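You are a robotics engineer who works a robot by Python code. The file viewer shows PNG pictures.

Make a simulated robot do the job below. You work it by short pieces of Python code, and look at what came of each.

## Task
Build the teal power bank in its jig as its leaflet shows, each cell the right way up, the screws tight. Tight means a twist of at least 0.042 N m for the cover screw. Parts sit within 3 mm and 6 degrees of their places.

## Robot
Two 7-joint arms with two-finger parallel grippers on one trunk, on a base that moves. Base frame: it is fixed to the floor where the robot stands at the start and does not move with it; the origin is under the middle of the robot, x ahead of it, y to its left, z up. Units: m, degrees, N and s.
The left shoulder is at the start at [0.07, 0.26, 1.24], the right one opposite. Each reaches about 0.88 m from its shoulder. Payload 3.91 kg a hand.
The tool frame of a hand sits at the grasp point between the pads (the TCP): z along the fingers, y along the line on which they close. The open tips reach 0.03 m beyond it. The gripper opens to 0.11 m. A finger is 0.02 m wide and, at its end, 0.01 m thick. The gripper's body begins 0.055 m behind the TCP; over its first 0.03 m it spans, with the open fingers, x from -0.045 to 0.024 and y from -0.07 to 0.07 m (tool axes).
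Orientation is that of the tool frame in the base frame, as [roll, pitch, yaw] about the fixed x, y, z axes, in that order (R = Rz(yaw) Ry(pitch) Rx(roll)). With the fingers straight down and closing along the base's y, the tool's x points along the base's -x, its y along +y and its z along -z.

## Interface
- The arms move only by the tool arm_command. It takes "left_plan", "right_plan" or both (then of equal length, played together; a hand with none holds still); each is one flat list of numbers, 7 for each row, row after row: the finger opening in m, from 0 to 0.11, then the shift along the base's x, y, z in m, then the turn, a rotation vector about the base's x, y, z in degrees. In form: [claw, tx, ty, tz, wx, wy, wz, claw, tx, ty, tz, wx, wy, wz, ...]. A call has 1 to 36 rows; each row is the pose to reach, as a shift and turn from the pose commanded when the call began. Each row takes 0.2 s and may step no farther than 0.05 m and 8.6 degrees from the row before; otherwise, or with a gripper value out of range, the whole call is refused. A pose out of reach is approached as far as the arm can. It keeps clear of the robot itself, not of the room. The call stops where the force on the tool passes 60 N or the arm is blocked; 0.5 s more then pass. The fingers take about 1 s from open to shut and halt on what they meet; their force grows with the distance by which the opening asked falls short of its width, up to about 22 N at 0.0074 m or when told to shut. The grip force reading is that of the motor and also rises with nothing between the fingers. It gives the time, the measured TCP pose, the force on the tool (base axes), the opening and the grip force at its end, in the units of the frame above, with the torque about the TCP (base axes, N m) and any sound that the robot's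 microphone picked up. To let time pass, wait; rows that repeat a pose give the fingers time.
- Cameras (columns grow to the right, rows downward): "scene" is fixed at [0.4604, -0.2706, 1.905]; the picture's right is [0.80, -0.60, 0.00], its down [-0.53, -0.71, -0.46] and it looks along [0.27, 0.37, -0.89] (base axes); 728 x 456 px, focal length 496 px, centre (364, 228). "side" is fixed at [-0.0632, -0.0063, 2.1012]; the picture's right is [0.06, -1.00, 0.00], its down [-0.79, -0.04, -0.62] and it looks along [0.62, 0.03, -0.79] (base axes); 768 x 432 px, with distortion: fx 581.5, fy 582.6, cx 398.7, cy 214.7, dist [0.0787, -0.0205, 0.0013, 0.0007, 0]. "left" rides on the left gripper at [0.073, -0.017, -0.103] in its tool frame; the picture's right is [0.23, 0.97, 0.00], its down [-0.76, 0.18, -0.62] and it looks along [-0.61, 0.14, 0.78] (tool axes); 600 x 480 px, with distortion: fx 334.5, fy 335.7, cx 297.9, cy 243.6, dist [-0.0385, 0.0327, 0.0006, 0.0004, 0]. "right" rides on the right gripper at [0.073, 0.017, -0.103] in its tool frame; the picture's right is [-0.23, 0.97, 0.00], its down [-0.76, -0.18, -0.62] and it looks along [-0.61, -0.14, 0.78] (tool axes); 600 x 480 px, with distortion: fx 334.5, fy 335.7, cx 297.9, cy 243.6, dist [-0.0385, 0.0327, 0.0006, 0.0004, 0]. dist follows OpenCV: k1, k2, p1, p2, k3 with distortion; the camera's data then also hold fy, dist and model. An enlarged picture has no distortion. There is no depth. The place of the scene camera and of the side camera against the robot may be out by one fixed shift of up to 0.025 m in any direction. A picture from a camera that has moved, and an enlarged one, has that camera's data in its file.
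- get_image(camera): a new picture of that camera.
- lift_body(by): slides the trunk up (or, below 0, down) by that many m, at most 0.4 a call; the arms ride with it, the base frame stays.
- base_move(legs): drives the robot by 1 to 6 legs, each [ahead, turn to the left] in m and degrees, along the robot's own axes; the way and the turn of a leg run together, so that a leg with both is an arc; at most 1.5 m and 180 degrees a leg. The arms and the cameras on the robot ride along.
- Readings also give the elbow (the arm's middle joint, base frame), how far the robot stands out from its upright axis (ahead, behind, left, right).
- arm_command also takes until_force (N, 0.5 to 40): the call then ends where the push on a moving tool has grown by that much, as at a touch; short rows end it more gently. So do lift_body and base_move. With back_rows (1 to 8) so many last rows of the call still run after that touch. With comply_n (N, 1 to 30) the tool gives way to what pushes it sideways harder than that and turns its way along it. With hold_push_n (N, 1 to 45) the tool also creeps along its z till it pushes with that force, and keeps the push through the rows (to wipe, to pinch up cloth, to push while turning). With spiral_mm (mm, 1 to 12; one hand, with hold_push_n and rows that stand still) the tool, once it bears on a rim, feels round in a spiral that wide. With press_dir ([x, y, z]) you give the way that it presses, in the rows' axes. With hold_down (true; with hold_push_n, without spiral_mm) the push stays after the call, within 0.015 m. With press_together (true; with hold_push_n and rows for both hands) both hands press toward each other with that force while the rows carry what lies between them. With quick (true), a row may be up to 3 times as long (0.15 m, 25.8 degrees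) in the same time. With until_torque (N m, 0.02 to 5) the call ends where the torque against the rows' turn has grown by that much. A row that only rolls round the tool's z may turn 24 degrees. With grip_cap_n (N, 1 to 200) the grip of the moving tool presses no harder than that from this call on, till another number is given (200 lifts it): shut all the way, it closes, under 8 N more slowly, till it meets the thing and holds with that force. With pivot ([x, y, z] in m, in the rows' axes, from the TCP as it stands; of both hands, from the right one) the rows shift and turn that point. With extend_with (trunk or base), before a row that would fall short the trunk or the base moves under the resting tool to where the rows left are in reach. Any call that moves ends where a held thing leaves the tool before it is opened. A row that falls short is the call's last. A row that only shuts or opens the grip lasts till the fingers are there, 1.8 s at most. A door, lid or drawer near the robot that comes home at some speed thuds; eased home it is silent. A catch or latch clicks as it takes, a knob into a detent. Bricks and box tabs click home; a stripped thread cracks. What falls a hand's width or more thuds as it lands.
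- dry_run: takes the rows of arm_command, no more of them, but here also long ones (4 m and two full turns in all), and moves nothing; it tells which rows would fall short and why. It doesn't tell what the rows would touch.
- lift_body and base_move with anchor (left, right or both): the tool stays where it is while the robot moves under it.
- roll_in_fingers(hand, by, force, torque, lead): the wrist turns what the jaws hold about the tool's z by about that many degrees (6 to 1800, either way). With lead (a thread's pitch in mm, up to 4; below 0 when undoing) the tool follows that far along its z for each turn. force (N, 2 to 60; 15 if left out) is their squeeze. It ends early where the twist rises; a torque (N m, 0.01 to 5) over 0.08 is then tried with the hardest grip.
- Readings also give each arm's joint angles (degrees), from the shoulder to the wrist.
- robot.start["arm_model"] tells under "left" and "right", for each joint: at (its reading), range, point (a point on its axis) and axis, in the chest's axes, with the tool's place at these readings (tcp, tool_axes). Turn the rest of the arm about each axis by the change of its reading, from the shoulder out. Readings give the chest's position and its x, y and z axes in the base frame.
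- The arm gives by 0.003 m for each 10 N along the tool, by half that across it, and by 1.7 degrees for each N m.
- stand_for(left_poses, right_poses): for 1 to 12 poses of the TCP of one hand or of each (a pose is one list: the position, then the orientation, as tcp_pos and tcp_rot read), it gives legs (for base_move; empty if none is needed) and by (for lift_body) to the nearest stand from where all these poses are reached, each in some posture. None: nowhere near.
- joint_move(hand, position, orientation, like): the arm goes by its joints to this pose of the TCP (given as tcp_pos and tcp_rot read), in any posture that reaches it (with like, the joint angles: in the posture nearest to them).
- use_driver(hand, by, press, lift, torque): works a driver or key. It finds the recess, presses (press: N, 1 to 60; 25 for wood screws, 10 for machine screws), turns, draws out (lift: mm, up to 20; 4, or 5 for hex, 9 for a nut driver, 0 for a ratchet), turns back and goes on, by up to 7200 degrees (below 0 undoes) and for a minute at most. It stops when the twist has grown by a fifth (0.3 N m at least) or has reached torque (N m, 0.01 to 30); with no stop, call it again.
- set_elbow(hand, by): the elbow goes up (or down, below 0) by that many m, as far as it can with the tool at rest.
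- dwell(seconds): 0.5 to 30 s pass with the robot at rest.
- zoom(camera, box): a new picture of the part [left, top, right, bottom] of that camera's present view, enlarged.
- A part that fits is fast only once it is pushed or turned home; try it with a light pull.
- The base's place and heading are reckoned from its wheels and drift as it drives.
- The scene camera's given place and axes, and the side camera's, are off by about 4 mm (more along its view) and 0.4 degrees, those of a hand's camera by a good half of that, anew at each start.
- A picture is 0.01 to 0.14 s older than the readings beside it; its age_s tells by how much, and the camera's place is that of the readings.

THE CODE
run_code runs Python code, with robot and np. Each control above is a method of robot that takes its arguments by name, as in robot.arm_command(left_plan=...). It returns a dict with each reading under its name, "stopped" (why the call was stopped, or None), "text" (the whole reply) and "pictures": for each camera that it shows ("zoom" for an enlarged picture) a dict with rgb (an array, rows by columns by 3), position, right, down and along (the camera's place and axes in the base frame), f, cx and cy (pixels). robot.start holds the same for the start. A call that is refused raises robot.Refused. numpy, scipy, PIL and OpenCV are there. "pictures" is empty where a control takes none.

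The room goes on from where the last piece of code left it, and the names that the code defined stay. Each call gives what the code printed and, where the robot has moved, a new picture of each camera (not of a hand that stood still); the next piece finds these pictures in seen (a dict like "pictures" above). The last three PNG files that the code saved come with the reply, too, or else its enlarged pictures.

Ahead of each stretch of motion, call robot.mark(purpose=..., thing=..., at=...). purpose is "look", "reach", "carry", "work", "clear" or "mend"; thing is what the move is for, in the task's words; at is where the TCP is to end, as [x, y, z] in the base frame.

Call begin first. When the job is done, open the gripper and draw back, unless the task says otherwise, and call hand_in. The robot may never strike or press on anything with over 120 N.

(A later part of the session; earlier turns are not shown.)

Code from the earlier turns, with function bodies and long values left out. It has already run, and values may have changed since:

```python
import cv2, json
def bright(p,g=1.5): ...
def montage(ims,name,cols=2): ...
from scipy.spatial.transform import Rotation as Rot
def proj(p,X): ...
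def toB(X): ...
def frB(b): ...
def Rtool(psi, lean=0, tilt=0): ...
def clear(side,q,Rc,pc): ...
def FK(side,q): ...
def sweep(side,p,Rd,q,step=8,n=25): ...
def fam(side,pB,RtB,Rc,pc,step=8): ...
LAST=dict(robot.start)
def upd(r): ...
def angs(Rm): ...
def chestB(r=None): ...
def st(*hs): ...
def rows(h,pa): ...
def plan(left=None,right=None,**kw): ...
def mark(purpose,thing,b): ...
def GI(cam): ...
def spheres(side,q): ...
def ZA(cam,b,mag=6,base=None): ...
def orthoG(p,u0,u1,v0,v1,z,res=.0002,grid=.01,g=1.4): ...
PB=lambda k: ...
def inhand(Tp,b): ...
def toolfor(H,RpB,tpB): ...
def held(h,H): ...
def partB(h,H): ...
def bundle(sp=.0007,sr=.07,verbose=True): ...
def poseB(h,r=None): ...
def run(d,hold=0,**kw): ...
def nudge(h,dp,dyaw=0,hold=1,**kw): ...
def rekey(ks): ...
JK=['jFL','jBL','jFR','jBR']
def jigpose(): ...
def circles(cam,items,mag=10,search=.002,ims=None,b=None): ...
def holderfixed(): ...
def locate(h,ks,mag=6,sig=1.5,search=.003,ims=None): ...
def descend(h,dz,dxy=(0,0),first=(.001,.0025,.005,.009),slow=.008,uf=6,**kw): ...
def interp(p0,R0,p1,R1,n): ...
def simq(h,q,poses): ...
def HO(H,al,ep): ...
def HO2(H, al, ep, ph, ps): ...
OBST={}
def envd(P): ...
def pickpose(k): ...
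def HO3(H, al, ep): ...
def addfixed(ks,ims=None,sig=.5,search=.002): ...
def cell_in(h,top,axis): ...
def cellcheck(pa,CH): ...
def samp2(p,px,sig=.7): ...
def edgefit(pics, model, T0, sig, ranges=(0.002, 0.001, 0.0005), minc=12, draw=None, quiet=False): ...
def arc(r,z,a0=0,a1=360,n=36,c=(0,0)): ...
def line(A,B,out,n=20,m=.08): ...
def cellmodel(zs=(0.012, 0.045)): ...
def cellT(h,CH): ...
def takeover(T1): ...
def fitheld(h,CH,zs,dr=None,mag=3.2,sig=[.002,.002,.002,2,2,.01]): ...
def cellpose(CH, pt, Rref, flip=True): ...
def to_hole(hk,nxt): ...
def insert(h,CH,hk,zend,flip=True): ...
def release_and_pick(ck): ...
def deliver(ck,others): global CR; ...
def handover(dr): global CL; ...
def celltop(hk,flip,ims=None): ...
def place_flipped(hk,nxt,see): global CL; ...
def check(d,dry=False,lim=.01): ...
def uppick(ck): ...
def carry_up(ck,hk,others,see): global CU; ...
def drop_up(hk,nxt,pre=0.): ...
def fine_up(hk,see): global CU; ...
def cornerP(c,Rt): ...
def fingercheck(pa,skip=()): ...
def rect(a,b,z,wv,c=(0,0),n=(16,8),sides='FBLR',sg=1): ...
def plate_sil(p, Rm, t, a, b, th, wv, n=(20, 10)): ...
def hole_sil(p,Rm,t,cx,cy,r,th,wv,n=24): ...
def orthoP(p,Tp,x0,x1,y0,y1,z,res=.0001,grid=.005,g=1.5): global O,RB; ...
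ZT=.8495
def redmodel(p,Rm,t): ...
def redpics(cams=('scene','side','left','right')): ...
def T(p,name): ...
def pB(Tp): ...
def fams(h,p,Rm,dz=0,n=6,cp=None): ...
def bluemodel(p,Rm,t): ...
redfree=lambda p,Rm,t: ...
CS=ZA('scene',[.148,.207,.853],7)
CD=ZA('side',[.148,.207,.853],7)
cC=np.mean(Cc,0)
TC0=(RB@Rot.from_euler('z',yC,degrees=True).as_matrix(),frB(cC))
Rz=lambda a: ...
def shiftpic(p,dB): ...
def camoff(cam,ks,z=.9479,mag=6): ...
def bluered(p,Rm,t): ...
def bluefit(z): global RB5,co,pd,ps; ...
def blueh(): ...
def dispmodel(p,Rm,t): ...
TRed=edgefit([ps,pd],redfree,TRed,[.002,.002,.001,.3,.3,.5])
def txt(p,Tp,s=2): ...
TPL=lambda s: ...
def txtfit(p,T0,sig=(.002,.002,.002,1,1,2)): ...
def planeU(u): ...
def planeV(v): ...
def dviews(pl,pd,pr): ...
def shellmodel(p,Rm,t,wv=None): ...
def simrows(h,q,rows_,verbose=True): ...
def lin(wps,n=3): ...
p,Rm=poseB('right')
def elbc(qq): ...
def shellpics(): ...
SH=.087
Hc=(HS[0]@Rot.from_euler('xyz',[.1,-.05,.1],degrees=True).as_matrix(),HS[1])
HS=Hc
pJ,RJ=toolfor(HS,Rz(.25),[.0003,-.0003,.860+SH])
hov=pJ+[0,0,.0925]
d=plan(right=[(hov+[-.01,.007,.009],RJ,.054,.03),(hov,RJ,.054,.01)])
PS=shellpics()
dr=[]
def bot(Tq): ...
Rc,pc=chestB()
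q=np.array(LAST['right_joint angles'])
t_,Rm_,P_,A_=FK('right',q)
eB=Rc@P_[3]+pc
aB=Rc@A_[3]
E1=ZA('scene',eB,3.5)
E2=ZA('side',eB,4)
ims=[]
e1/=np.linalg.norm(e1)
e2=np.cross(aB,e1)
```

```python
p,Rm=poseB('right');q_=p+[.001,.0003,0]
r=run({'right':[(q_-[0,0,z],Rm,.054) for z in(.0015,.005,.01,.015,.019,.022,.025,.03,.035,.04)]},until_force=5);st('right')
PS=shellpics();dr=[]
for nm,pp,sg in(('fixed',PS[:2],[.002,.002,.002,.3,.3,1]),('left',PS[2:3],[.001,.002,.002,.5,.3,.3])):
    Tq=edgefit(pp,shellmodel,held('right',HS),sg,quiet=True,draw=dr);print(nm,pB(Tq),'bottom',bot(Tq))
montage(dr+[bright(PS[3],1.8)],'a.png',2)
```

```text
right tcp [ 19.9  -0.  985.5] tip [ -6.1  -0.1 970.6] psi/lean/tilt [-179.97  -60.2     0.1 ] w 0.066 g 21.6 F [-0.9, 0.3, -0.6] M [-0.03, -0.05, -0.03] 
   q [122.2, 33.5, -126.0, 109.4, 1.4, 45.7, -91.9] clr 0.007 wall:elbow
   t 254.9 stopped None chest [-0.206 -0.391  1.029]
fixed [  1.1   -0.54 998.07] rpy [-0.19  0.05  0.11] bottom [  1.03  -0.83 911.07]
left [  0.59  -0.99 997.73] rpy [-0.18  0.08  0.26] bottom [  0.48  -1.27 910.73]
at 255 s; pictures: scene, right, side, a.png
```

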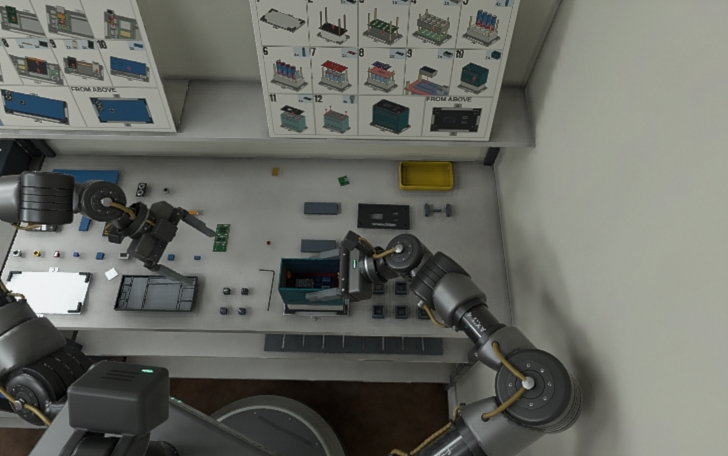

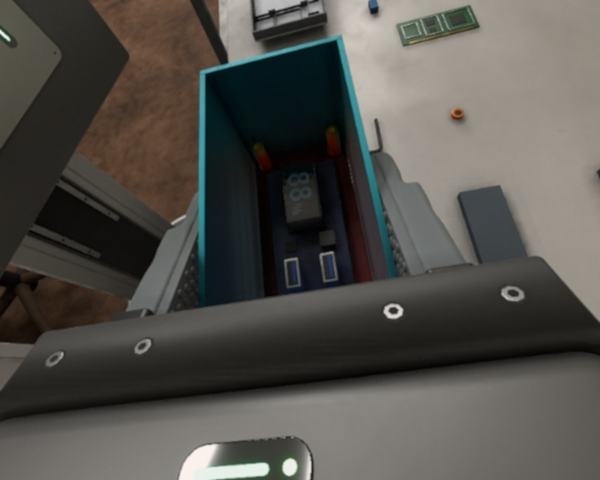

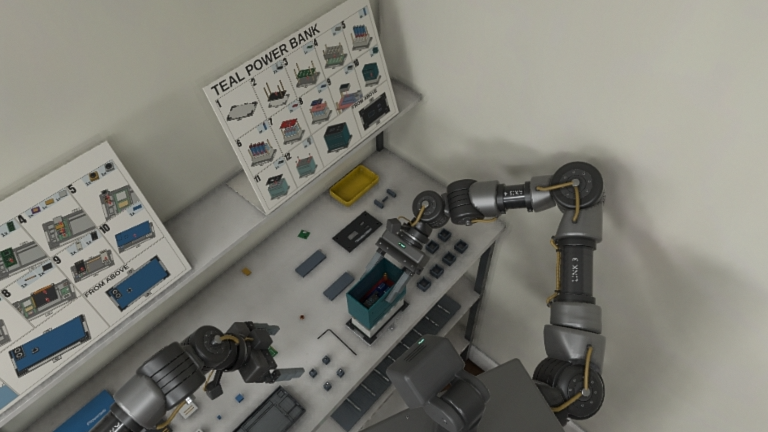

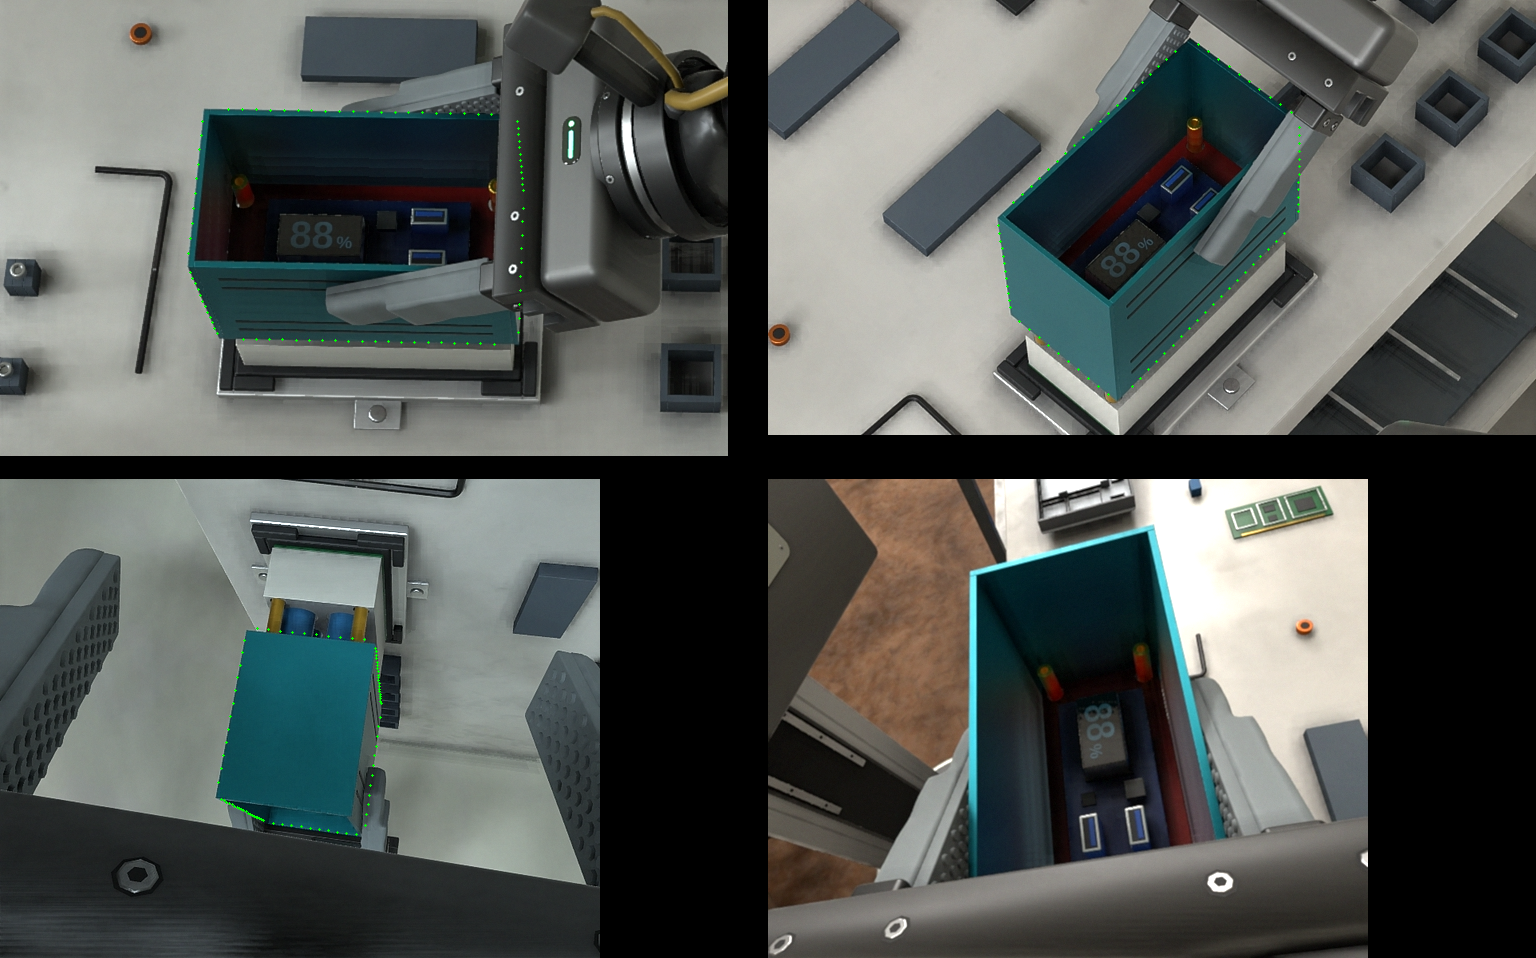

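```python
r=upd(robot.set_elbow(hand='right',by=.035));st('right')
PS=shellpics()
Tq=edgefit(PS[:2],shellmodel,held('right',HS),[.002,.002,.002,.3,.3,1],quiet=True);print(pB(Tq),bot(Tq))
bq=bot(Tq);dxy=np.clip(np.array([.45,-.25])-bq[:2],-1,1);print(dxy)
p,Rm=poseB('right');q_=p+np.r_[dxy*1e-3,0];H_=(bq[2]-860)*1e-3
zs=[.002,.007,.012,.016,.019,.022,.025,.03,.035,.04,.044,H_-.0035,H_-.0015,H_,H_+.0015,H_+.003]
r=run({'right':[(q_-[0,0,z],Rm,.054) for z in zs]},until_force=9);st('right')
PS=shellpics();dr=[]
for nm,pp,sg in(('fixed',PS[:2],[.002,.002,.002,.3,.3,1]),('left',PS[2:3],[.001,.002,.002,.5,.3,.3])):
    Tq=edgefit(pp,shellmodel,held('right',HS),sg,quiet=True);print(nm,pB(Tq),'bottom',bot(Tq))
montage([bright(x,1.7) for x in(ZA('scene',[0,-.03,.88],7),ZA('side',[-.03,-.02,.89],7),ZA('left',[-.062,0,.875],5),PS[3])],'a.png',2)
```

```text
right tcp [ 21.1   0.6 985.6] tip [ -4.9   0.5 970.7] psi/lean/tilt [-179.88  -60.2     0.12] w 0.066 g 21.8 F [-0.1, -0.1, -1.8] M [-0.05, -0.01, 0.02] 
   q [127.1, 29.7, -136.6, 109.2, 13.6, 45.5, -88.0] clr 0.023 wall:elbow
   t 255.9 stopped None chest [-0.206 -0.391  1.029]
[  1.26  -0.47 998.  ] rpy [-0.2   0.06  0.11] [  1.16  -0.77 911.  ]
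[-0.71  0.52]
STOPPED: stopped in row 16 (right hand): the force on the tool changed by as much as was asked; the commanded pose now 
right tcp [ 20.9   0.9 934.8] tip [ -5.1   0.7 919.9] psi/lean/tilt [-179.63  -60.3     0.02] w 0.066 g 21.8 F [-0.9, 0.5, 0.9] M [0.03, -0.11, -0.01] 
   q [114.6, 34.1, -123.3, 109.7, -4.1, 42.2, -99.7] clr 0.001 wall:elbow
   t 260.0 stopped stopped in row 16 (right hand): the force on the tool changed by as much as was asked; the commanded pose now lies on the row's line, as far along as the tool got chest [-0.207 -0.391  1.03 ]
fixed [  1.43   0.57 947.65] rpy [0.   0.25 0.21] bottom [  1.05   0.57 860.65]
left [  0.95   0.15 948.21] rpy [0.06 0.23 0.43] bottom [  0.6    0.24 861.21]
at 260 s; pictures: scene, right, side, a.png
```

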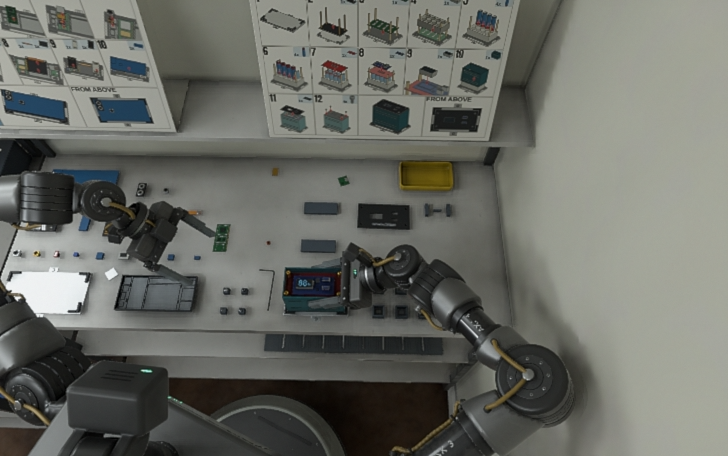

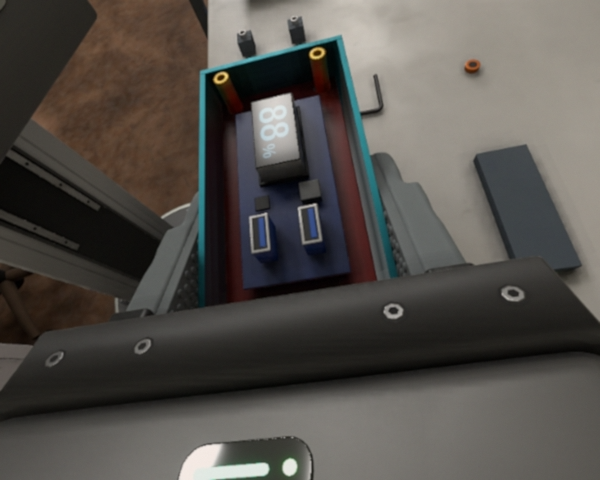

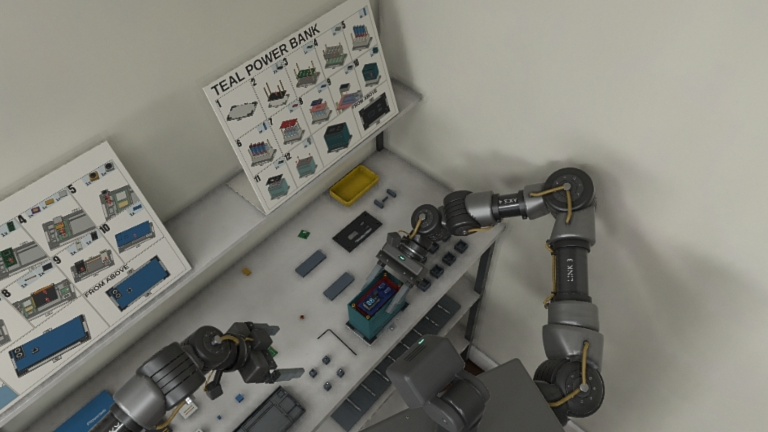

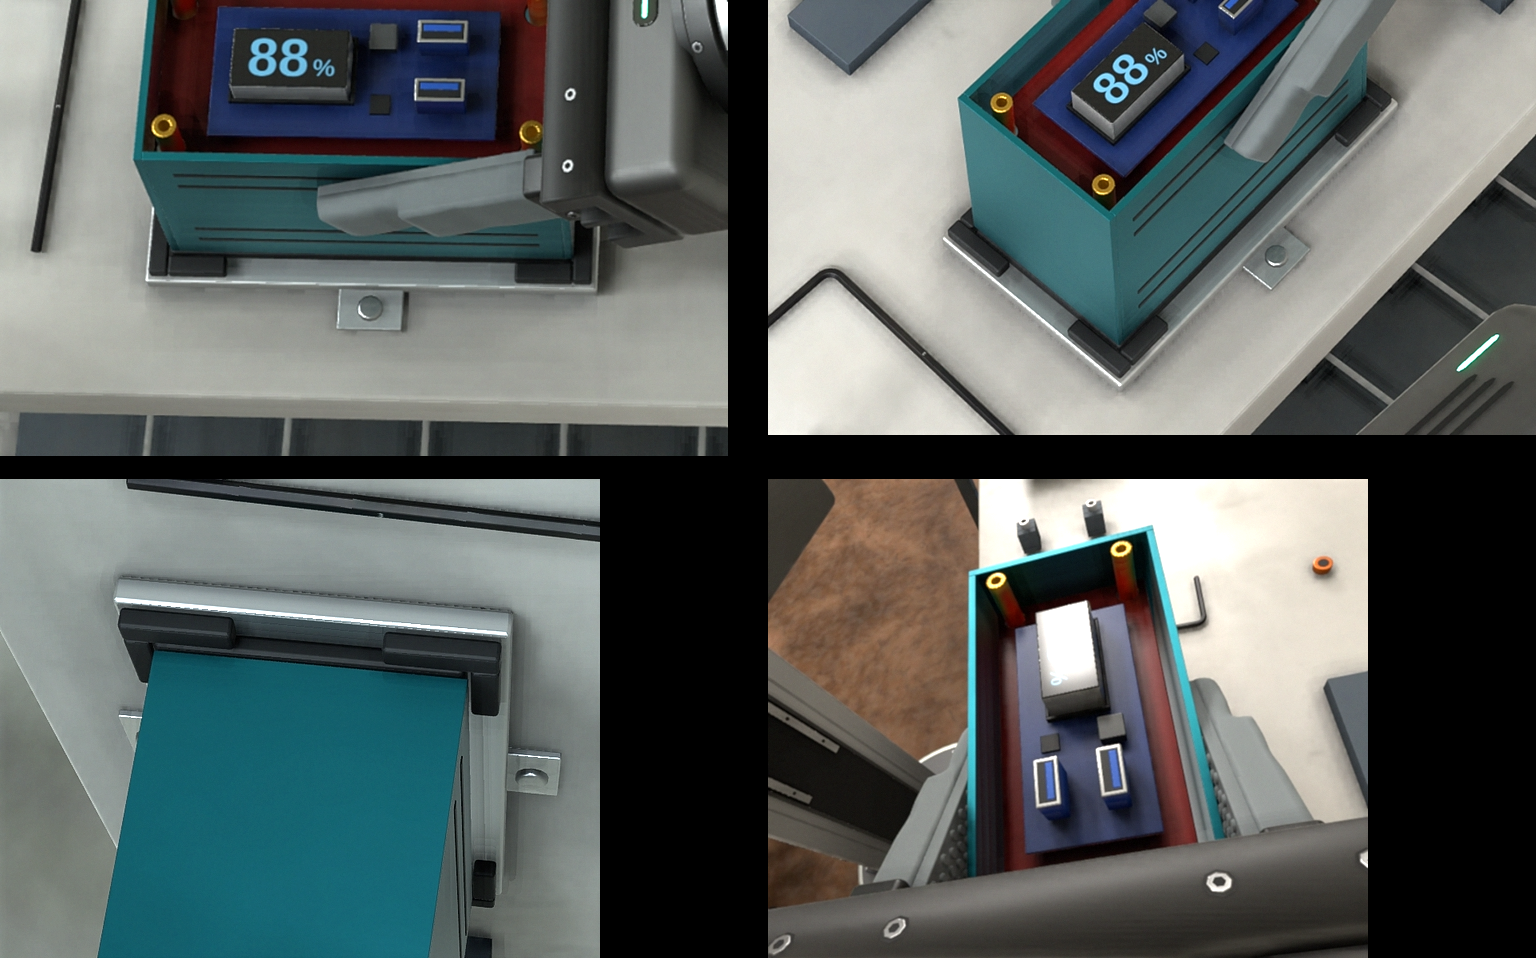

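```python
for k in('inh0','inh1','inh2','in3','inh4','inh5','inh6','inh7','red','blue','usb','disp','jFL','jBL','jFR','jBR'): OBST.pop(k,None)
OBST['bank']=(np.array([-.0615,-.033,.85]),np.array([.063,.0335,.948]))
Rc,pc=chestB()
def best(h,p,Rm,dz=0):
    F=fam(h,p,Rm,Rc,pc+[0,0,dz],8)
    if not F: return 'none'
    cs=[clear(h,x,Rc,pc+[0,0,dz]) for x in F];i=int(np.argmax([c[0] for c in cs]));j=int(np.argmin([abs(x[2]+118) for x in F]))
    return 'best %d %s q%s | near q%s %d %s'%(cs[i][0]*1e3,cs[i][1],np.round(F[i]).astype(int).tolist(),np.round(F[j]).astype(int).tolist(),cs[j][0]*1e3,cs[j][1])
def cpose(psi,lean,du):
    Rm=Rtool(psi,lean);low=min((Rm@[x,0,.031])[2] for x in(-.0097,.0097));cx=[x for x in(-.0097,.0097) if abs((Rm@[x,0,.031])[2]-low)<1e-9][0]
    return np.array([cC[0]+du,cC[1],ZT+.0008])-Rm@[cx,0,.031],Rm
for h,psi,leans,dus in(('right',179.1,(-40,-45,-50,-55),(0,-.025,-.045)),('right',179.1,(35,45),(0,)),('right',-.9,(-45,-55),(0,)),('left',179.1,(45,),(0,-.04)),('left',-.9,(-50,-60),(0,))):
    for l in leans:
        for du in dus: print(h,psi,l,du,best(h,*cpose(psi,l,du)))
```

```text
right 179.1 -40 0 best 33 shelf:j6 q[100, 0, -138, 24, -36, 87, -136] | near q[102, 3, -138, 31, -26, 84, -127] 32 shelf:j6
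right 179.1 -40 -0.025 best 33 shelf:j6 q[103, 2, -134, 34, -34, 80, -132] | near q[103, 2, -134, 34, -34, 80, -132] 33 shelf:j6
right 179.1 -40 -0.045 best 33 shelf:j6 q[103, 2, -131, 38, -35, 76, -131] | near q[103, 0, -130, 35, -41, 77, -135] 29 shelf:j5
right 179.1 -45 0 best 34 tray:body q[92, -5, -142, 5, -34, 102, -136] | near q[88, 2, -133, 9, 35, 99, -73] 34 tray:body
right 179.1 -45 -0.025 best 34 tray:body q[100, 3, -132, 32, -31, 83, -130] | near q[87, 0, -131, 8, 46, 99, -62] 34 tray:body
right 179.1 -45 -0.045 best 34 tray:body q[101, 3, -129, 36, -32, 79, -129] | near q[101, 2, -128, 33, -38, 80, -134] 34 tray:body
right 179.1 -50 0 best 29 tray:body q[93, -1, -136, 10, -28, 99, -131] | near q[87, 2, -128, 7, 27, 101, -81] 29 tray:body
right 179.1 -50 -0.025 best 29 tray:body q[92, -6, -138, 6, -40, 101, -140] | near q[86, 1, -127, 9, 40, 99, -67] 29 tray:body
right 179.1 -50 -0.045 best 29 tray:body q[99, 4, -126, 34, -29, 81, -128] | near q[99, 3, -126, 31, -35, 83, -133] 29 tray:body
right 179.1 -55 0 best 25 tray:body q[90, 0, -130, 8, -15, 101, -120] | near q[87, 3, -126, 9, 15, 100, -92] 25 tray:body
right 179.1 -55 -0.025 best 25 tray:body q[91, -4, -133, 6, -33, 102, -135] | near q[85, 2, -123, 8, 34, 100, -74] 25 tray:body
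right 179.1 -55 -0.045 best 25 tray:body q[91, -6, -134, 5, -42, 102, -142] | near q[83, -1, -120, 4, 41, 102, -66] 25 tray:body
right 179.1 35 0 best 13 shelf:j5 q[89, -19, -17, 9, -73, -110, 159] | near q[91, -19, -21, 5, -72, -104, 158] 10 shelf:j5
right 179.1 45 0 best 18 shelf:j5 q[89, -22, -28, 8, -70, -108, 159] | near q[89, -22, -28, 8, -70, -108, 159] 18 shelf:j5
right -0.9 -45 0 best 19 bank:elbow q[86, -21, -24, 12, -71, -114, -21] | near q[86, -21, -24, 12, -71, -114, -21] 19 bank:elbow
right -0.9 -55 0 none
left 179.1 45 0 best 10 shelf:j5 q[73, -6, -24, 49, -82, -37, 49] | near q[105, 6, -117, 69, -23, 18, 105] -1 shelf:j5
left 179.1 45 -0.04 best -1 shelf:j5 q[81, 10, -60, 68, -69, -8, 72] | near q[107, 12, -117, 78, -23, 15, 104] -3 shelf:j5
left -0.9 -50 0 best 16 shelf:j5 q[81, 8, -64, 64, -60, -5, -110] | near q[105, 8, -120, 73, -14, 15, -73] 13 shelf:j5
left -0.9 -60 0 best 15 bench:motor q[110, 5, -143, 77, 17, 8, -60] | near q[101, 13, -118, 78, -6, 9, -77] 15 bench:motor
at 260 s; pictures: none, as the robot has not moved
```

```python
gC,RC=cpose(179.1,-40,-.02);print(gC)
p,Rm=poseB('right')
wp=[(p+[-.003,0,.02],Rtool(180,-54),.084,.012),(p+[-.012,.004,.052],Rtool(180,-42),.086,.02),(np.array([.035,.09,.975]),Rtool(180,-36),.088),(gC+[-.025,-.05,.035],Rtool(179.3,-39),.088),(gC+[0,0,.014],RC,.088,.025)]
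d=plan(right=wp);q=simrows('right',np.array(LAST['right_joint angles']),d['right']+[(gC,RC,0)]);fingercheck(d['right'][4:])
print(robot.dry_run(right_plan=rows('right',d['right']+[(gC,RC,.088)]))['text'])
```

```text
[0.1385 0.2065 0.8803]
[ 20.   1. 940.] [116, 34, -123, 110, -5, 42, -99] 4 wall:elbow 
[ 18.   1. 952.] [120, 32, -123, 110, -8, 42, -98] 11 wall:elbow 
[ 14.   3. 968.] [124, 30, -123, 110, -11, 42, -96] 27 wall:elbow 
[  9.   5. 985.] [129, 26, -123, 109, -15, 44, -94] 49 wall:elbow 
[ 19.  38. 982.] [129, 22, -125, 101, -17, 48, -97] 56 bank:body 
[ 30.  74. 977.] [127, 17, -127, 92, -18, 52, -100] 57 bank:body 
[ 49. 102. 964.] [125, 15, -130, 85, -17, 56, -103] 62 bank:body 
[ 74. 123. 945.] [121, 14, -132, 78, -16, 59, -106] 57 shelf:j6 
[ 99. 144. 926.] [117, 13, -134, 71, -15, 63, -109] 39 shelf:j6 
[118. 165. 912.] [114, 11, -136, 62, -14, 67, -111] 26 shelf:j6 
[128. 185. 903.] [110, 9, -137, 53, -13, 72, -111] 18 shelf:j6 
[135. 200. 897.] [107, 6, -138, 45, -12, 77, -112] 17 shelf:j6 
[139. 206. 894.] [105, 5, -138, 40, -11, 79, -112] 18 shelf:j6 
[139. 206. 880.] [104, 5, -138, 40, -11, 78, -112] 31 shelf:j6 
finger clearance (-0.002, 'bank', 1)
every row is in reach
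at 260 s; pictures: scene, side
```

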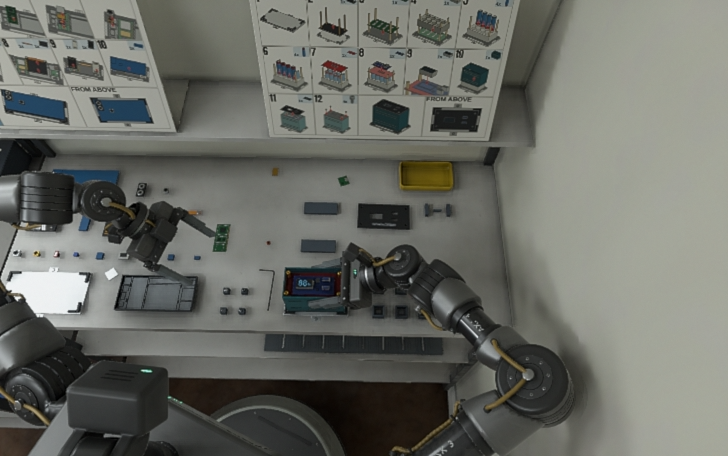

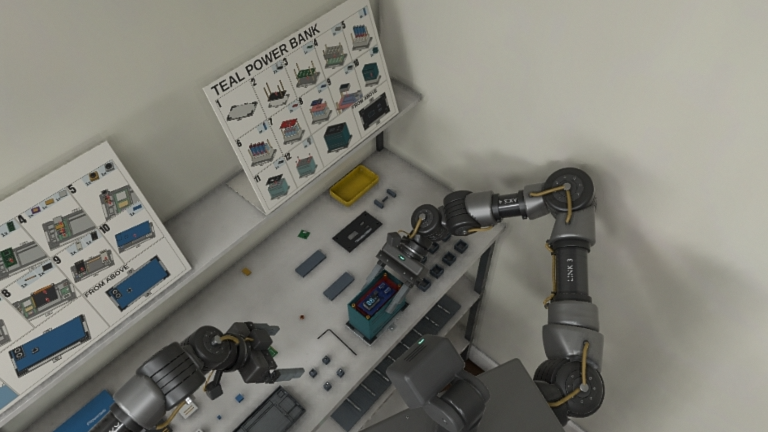

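```python
LC=-44;gC,RC=cpose(179.1,LC,-.022);print(gC)
p,Rm=poseB('right')
wp=[(p+[-.003,0,.02],Rtool(180,-54),.086,.012),(p+[-.012,.004,.056],Rtool(180,-42),.088,.02),(np.array([.032,.10,.988]),Rtool(180,-38),.088),(gC+[-.025,-.045,.035],Rtool(179.3,-43),.088),(gC+[0,0,.016],RC,.088,.025)]
d=plan(right=wp);q=simrows('right',np.array(LAST['right_joint angles']),d['right']+[(gC,RC,0)]);fingercheck(d['right'][4:])
txt_=robot.dry_run(right_plan=rows('right',d['right']+[(gC,RC,.088)]))['text'];print(txt_);assert 'every row is in reach' in txt_
mark('clear','teal shell',p+[-.012,.004,.056])
r=run({'right':[(p,Rm,.08)]})
mark('reach','black cover',gC)
r=run(plan(right=wp),hold=1);st('right')
```

```text
[0.1386 0.2064 0.8793]
[ 20.   1. 941.] [116, 33, -123, 110, -5, 42, -99] 4 wall:elbow 
[ 18.   1. 952.] [120, 32, -123, 110, -8, 42, -98] 12 wall:elbow 
[ 14.   3. 969.] [124, 30, -123, 110, -11, 43, -96] 27 wall:elbow 
[ 10.   5. 988.] [129, 26, -123, 109, -15, 44, -94] 48 wall:elbow 
[ 17.  38. 990.] [129, 22, -124, 101, -16, 48, -96] 62 bank:body 
[ 26.  76. 989.] [127, 18, -126, 91, -17, 53, -98] 65 bank:body 
[ 41. 107. 980.] [125, 15, -128, 83, -17, 57, -101] 70 bank:body 
[ 67. 126. 957.] [121, 15, -131, 77, -15, 60, -104] 55 shelf:j6 
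[ 92. 145. 934.] [116, 14, -132, 70, -13, 64, -107] 38 shelf:j6 
[115. 164. 913.] [112, 13, -134, 62, -12, 68, -109] 30 shelf:j6 
[126. 184. 905.] [108, 10, -135, 52, -11, 73, -110] 24 shelf:j6 
[135. 199. 898.] [105, 8, -135, 43, -10, 78, -110] 23 shelf:j6 
[139. 206. 895.] [103, 6, -136, 38, -9, 81, -110] 24 shelf:j6 
[139. 206. 879.] [102, 6, -136, 38, -9, 80, -111] 35 tray:body 
finger clearance (0.01, 'bank', 1)
every row is in reach
right tcp [139.  206.8 896.6] tip [118.3 206.8 874.9] psi/lean/tilt [179.4  -43.8    0.31] w 0.0878 g 0.1 F [-0.7, 0.2, 0.1] M [-0.04, -0.02, -0.02] 
   q [103.1, 5.7, -135.7, 37.5, -9.8, 81.8, -110.8] clr 0.023 shelf:j6
   t 263.5 stopped None chest [-0.207 -0.391  1.03 ]
at 263 s; pictures: scene, right, side
```

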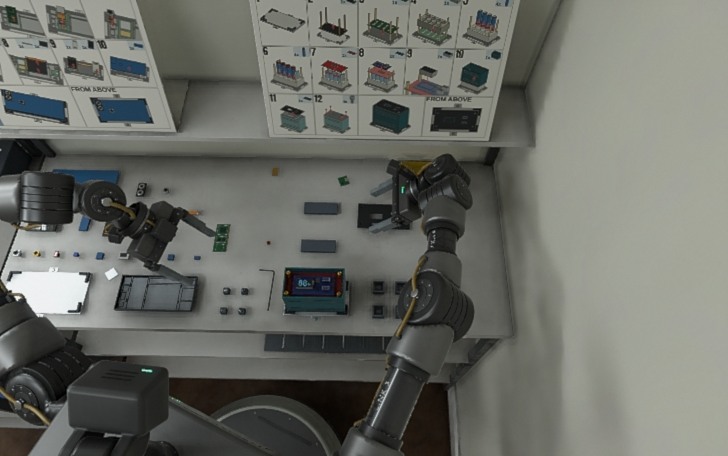

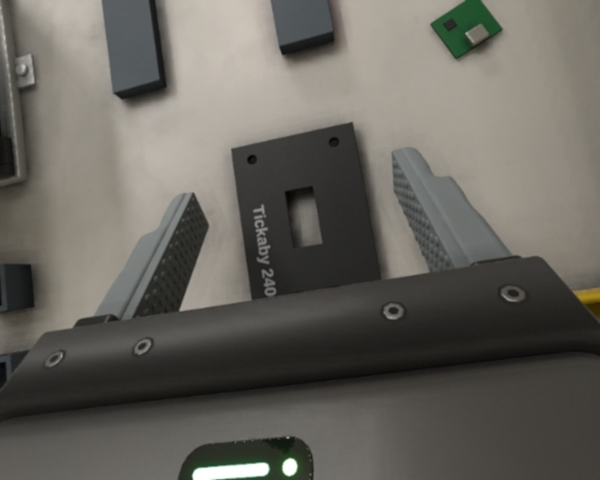

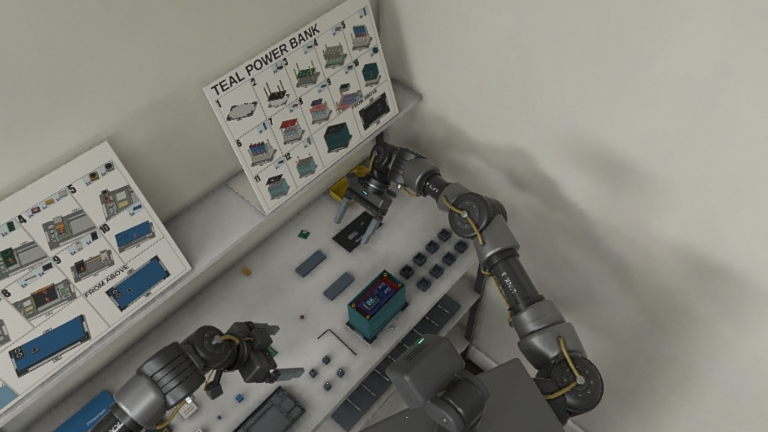

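```python
CT=.006
def covermodel(p,Rm,t,holes=True):
    o=plate_sil(p,Rm,t,.06175,.03275,CT,None,n=(24,12))
    return o
def covertop(p,Rm,t):
    o=covermodel(p,Rm,t)
    o+=[(*arc(.0026,0,n=16,c=(x,y)),None) for x in(-.053,.053) for y in(-.022,.022)]
    return o
b=GI('right');CR1=ZA('right',cC+[-.025,0,0],2.2,b);dr=[]
TC1=edgefit([CR1],covertop,TC0,[.002,.002,.002,.2,.2,1],draw=dr,minc=8);print('hand',pB(TC1))
print('fixed',pB(edgefit([CS,CD],covertop,TC0,[.002,.002,.002,.2,.2,1],minc=8)))
print(pB(TC0))
rekey(JK);addfixed(JK);bundle(verbose=False);print([np.round(PB(k)*1e3,2) for k in JK],jigpose()[0]*1e3,np.degrees(np.arctan2(jigpose()[1][1,0],jigpose()[1][0,0])))
ps=ZA('scene',[0,0,.91],6);pd=ZA('side',[0,0,.91],6)
TSh=edgefit([ps,pd],shellmodel,(RB@Rz(.2),frB(np.array([.001,.0005,.9476]))),[.002,.002,.001,.3,.3,1]);print('shell',pB(TSh),bot(TSh))
montage(dr+[orthoG(p,-.066,.066,-.038,.038,.9479,.00015,.005,1.5) for p in(ps,pd)],'a.png',2)
```

```text
edgefit n 70 inl 0.80 dz [-0.55 -0.12 -0.32 -0.02 -0.03  0.  ] +- [0.11 0.08 0.23 0.18 0.18 0.09]
hand [145.49 206.56 855.63] rpy [-0.02 -0.03 -0.88]
edgefit n 210 inl 0.89 dz [-0.04  0.16 -0.48  0.13 -0.02 -0.04] +- [0.05 0.09 0.16 0.11 0.1  0.06]
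fixed [146.01 206.83 855.47] rpy [ 0.13 -0.02 -0.92]
[146.04 206.67 855.95] rpy [ 0.    0.   -0.89]
{'jFL': 2, 'jBL': 2, 'jFR': 2, 'jBR': 2}
[array([-52.34, -22.43, 947.98]), array([-52.57,  21.59, 948.  ]), array([ 53.63, -21.88, 947.77]), array([ 53.42,  22.03, 947.97])] [  0.5342  -0.1741 947.9268] 0.2678380468040607
edgefit n 91 inl 0.87 dz [ 0.27 -0.05  0.08 -0.01  0.06 -0.09] +- [0.09 0.12 0.2  0.21 0.19 0.11]
shell [  1.27   0.46 947.68] rpy [-0.01  0.06  0.11] [  1.17   0.45 860.68]
at 263 s; pictures: a.png
```

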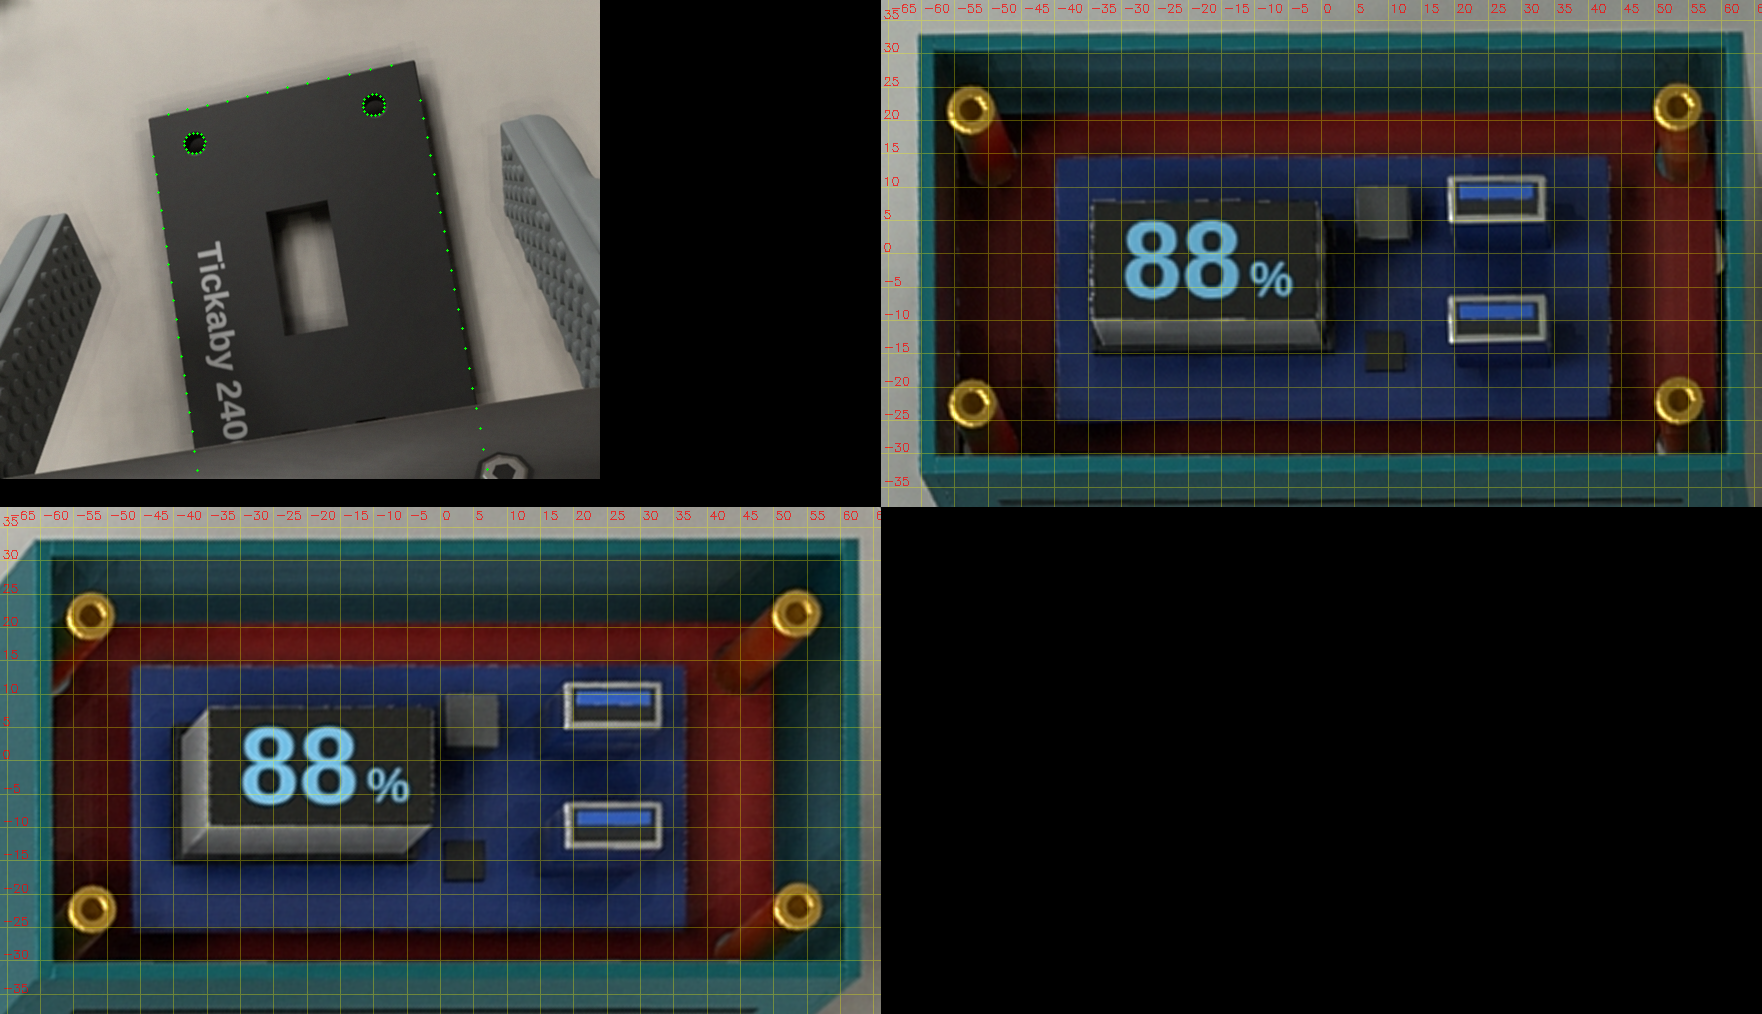

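```python
p,Rm=poseB('right');g=np.array([gC[0],.2066,gC[2]]);Rg=Rtool(179.1,LC)
rw=[(g+[0,0,z],Rg,w) for z,w in((.012,.084),(.007,.079),(.003,.076),(.001,.076),(-.0005,.076),(-.002,.076),(-.0014,.076))]
r=run({'right':rw},until_force=3,back_rows=1);st('right')
p,Rm=poseB('right');print('corner z',(p+Rm@[-.0097,0,.031])[2],(p+Rm@[.0097,0,.031])[2])
montage([bright(ZA('side',cC+[-.02,-.02,0],9),1.5),bright(ZA('scene',cC+[-.02,-.02,0],9),1.5)],'a.png',2)
```

```text
right tcp [137.9 206.4 877.9] tip [116.9 206.9 856.4] psi/lean/tilt [178.9 -44.3  -0.2] w 0.0754 g 0.1 F [0.6, 0.6, 1.9] M [0.01, 0.09, -0.03] 
   q [102.0, 6.6, -135.3, 39.6, -9.2, 78.9, -111.4] clr 0.036 tray:body
   t 265.0 stopped None chest [-0.207 -0.391  1.03 ]
corner z 0.8489567406982319 0.8625059972355934
at 265 s; pictures: scene, right, side, a.png
```

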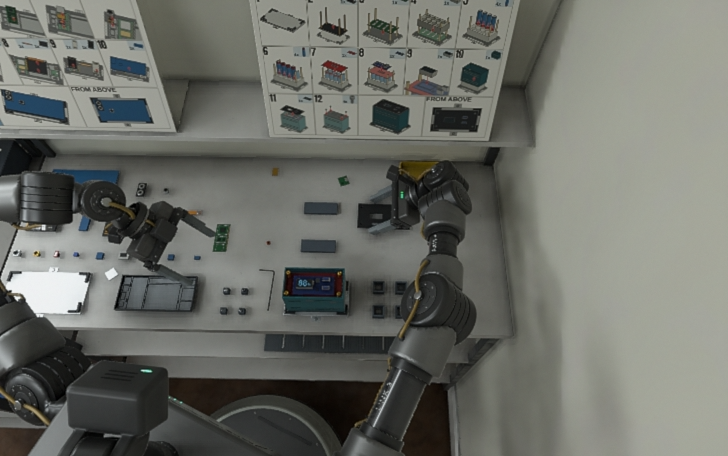

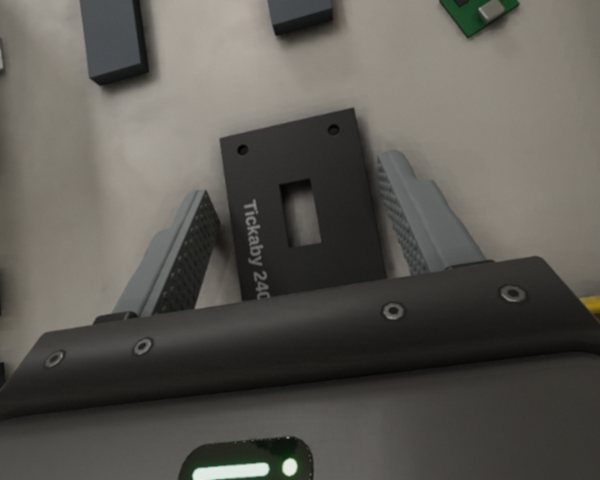

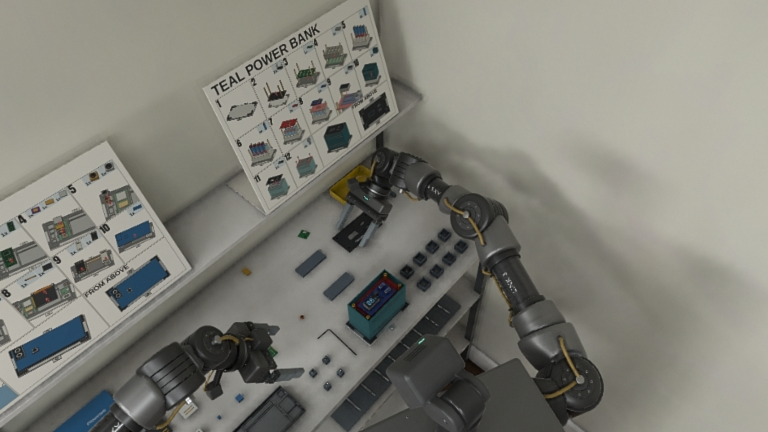

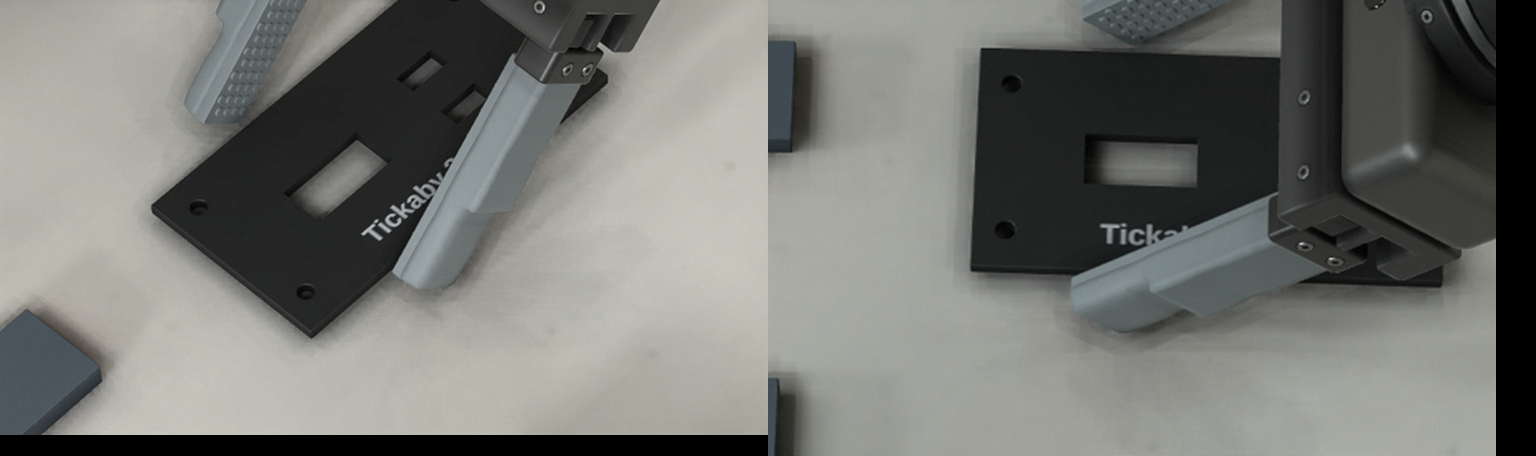

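```python
p,Rm=poseB('right');p=p+[0,0,.0007]
r=run({'right':[(p,Rm,.069),(p,Rm,.054)]},hold=2);st('right')
b=GI('right');CR2=ZA('right',cC+[-.025,0,0],2.0,b)
TC2=edgefit([CR2],covertop,TC1,[.002,.002,.002,.5,.5,1],minc=8);print('hand',pB(TC2));HC=inhand(TC2,b);print(np.round(HC[1]*1e3,2),np.round(HC[0],4))
Rflat=RB@Rz(Rot.from_matrix(RB.T@TC2[0]).as_euler('xyz',degrees=True)[2]);HC0=inhand((Rflat,TC2[1]),b)
assert LAST['right_width']>.06
pK,RK=toolfor(HC0,Rz(.27),[.0005,-.0002,.9479+CT]);print(pK,angs(RK))
p,Rm=poseB('right')
d=plan(right=[(p+[0,-.003,.008],Rm,.054,.006),(p+[-.008,-.05,.025],Rm,.054,.025),(np.array([.075,.095,.975]),Rtool(179.7,LC),.054,.035),(pK+[.012,.03,.028],RK,.054,.035),(pK+[0,0,.016],RK,.054,.025),(pK+[0,0,.004],RK,.054,.01)])
q=simrows('right',np.array(LAST['right_joint angles']),d['right'])
for pp,Rr,_ in d['right']:
    cc_=pp+Rr@HC0[1];print(np.round(cc_*1e3-[0,0,6]),end=' ')
```

```text
right tcp [137.6 206.3 878.3] tip [116.7 206.7 856.8] psi/lean/tilt [178.94 -44.3   -0.1 ] w 0.065 g 21.9 F [0.9, -0.4, 0.9] M [-0.04, -0.02, 0.01] 
   q [101.9, 6.6, -135.3, 39.5, -9.3, 79.0, -111.3] clr 0.035 tray:body
   t 266.5 stopped None chest [-0.207 -0.391  1.03 ]
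edgefit n 72 inl 0.74 dz [-0.8  -0.53 -1.2   0.01  0.06  0.34] +- [0.14 0.09 0.23 0.31 0.31 0.11]
hand [144.69 206.05 854.43] rpy [-0.01  0.03 -0.54]
[-21.66   0.03  11.51] [[-0.7154  0.005   0.6987]
 [ 0.0093  1.      0.0024]
 [-0.6986  0.0082 -0.7154]]
[-0.0069 -0.0002  0.9773] [179.7354 -44.3468  -0.0913]
[138. 205. 881.] [102, 7, -135, 40, -9, 79, -111] 37 tray:body 
[138. 203. 886.] [103, 7, -135, 41, -10, 79, -111] 35 shelf:j6 
[134. 181. 894.] [107, 11, -134, 53, -11, 73, -111] 36 shelf:j6 
[130. 159. 902.] [111, 15, -134, 62, -12, 68, -111] 44 shelf:j6 
[115. 140. 923.] [114, 17, -132, 70, -13, 65, -110] 48 shelf:j6 
[ 98. 121. 945.] [118, 19, -130, 77, -15, 62, -108] 61 shelf:j6 
[ 81. 102. 967.] [121, 21, -128, 82, -16, 60, -105] 62 wall:elbow 
[ 61.  82. 981.] [123, 22, -126, 89, -16, 56, -102] 59 wall:elbow 
[ 37.  60. 991.] [125, 24, -123, 95, -17, 53, -99] 56 wall:elbow 
[  14.   38. 1001.] [127, 25, -121, 101, -17, 49, -95] 54 wall:elbow 
[   0.   17. 1000.] [127, 26, -119, 106, -17, 45, -93] 50 wall:elbow 
[ -7.  -0. 992.] [128, 27, -119, 110, -17, 42, -92] 46 wall:elbow 
[ -7.  -0. 985.] [127, 27, -119, 111, -17, 41, -93] 45 wall:elbow 
[ -7.  -0. 981.] [127, 27, -120, 111, -16, 41, -93] 45 wall:elbow 
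[145. 205. 852.] [145. 203. 857.] [141. 181. 865.] [138. 159. 873.] [122. 140. 893.] [106. 121. 915.] [ 89. 102. 937.] [ 68.  82. 952.] [ 45.  60. 962.] [ 22.  38. 972.] [  7.  17. 971.] [  0.  -0. 962.] [  0.  -0. 955.] [  0.  -0. 952.]
at 267 s; pictures: scene, right, side, 1214_zoom.png
```

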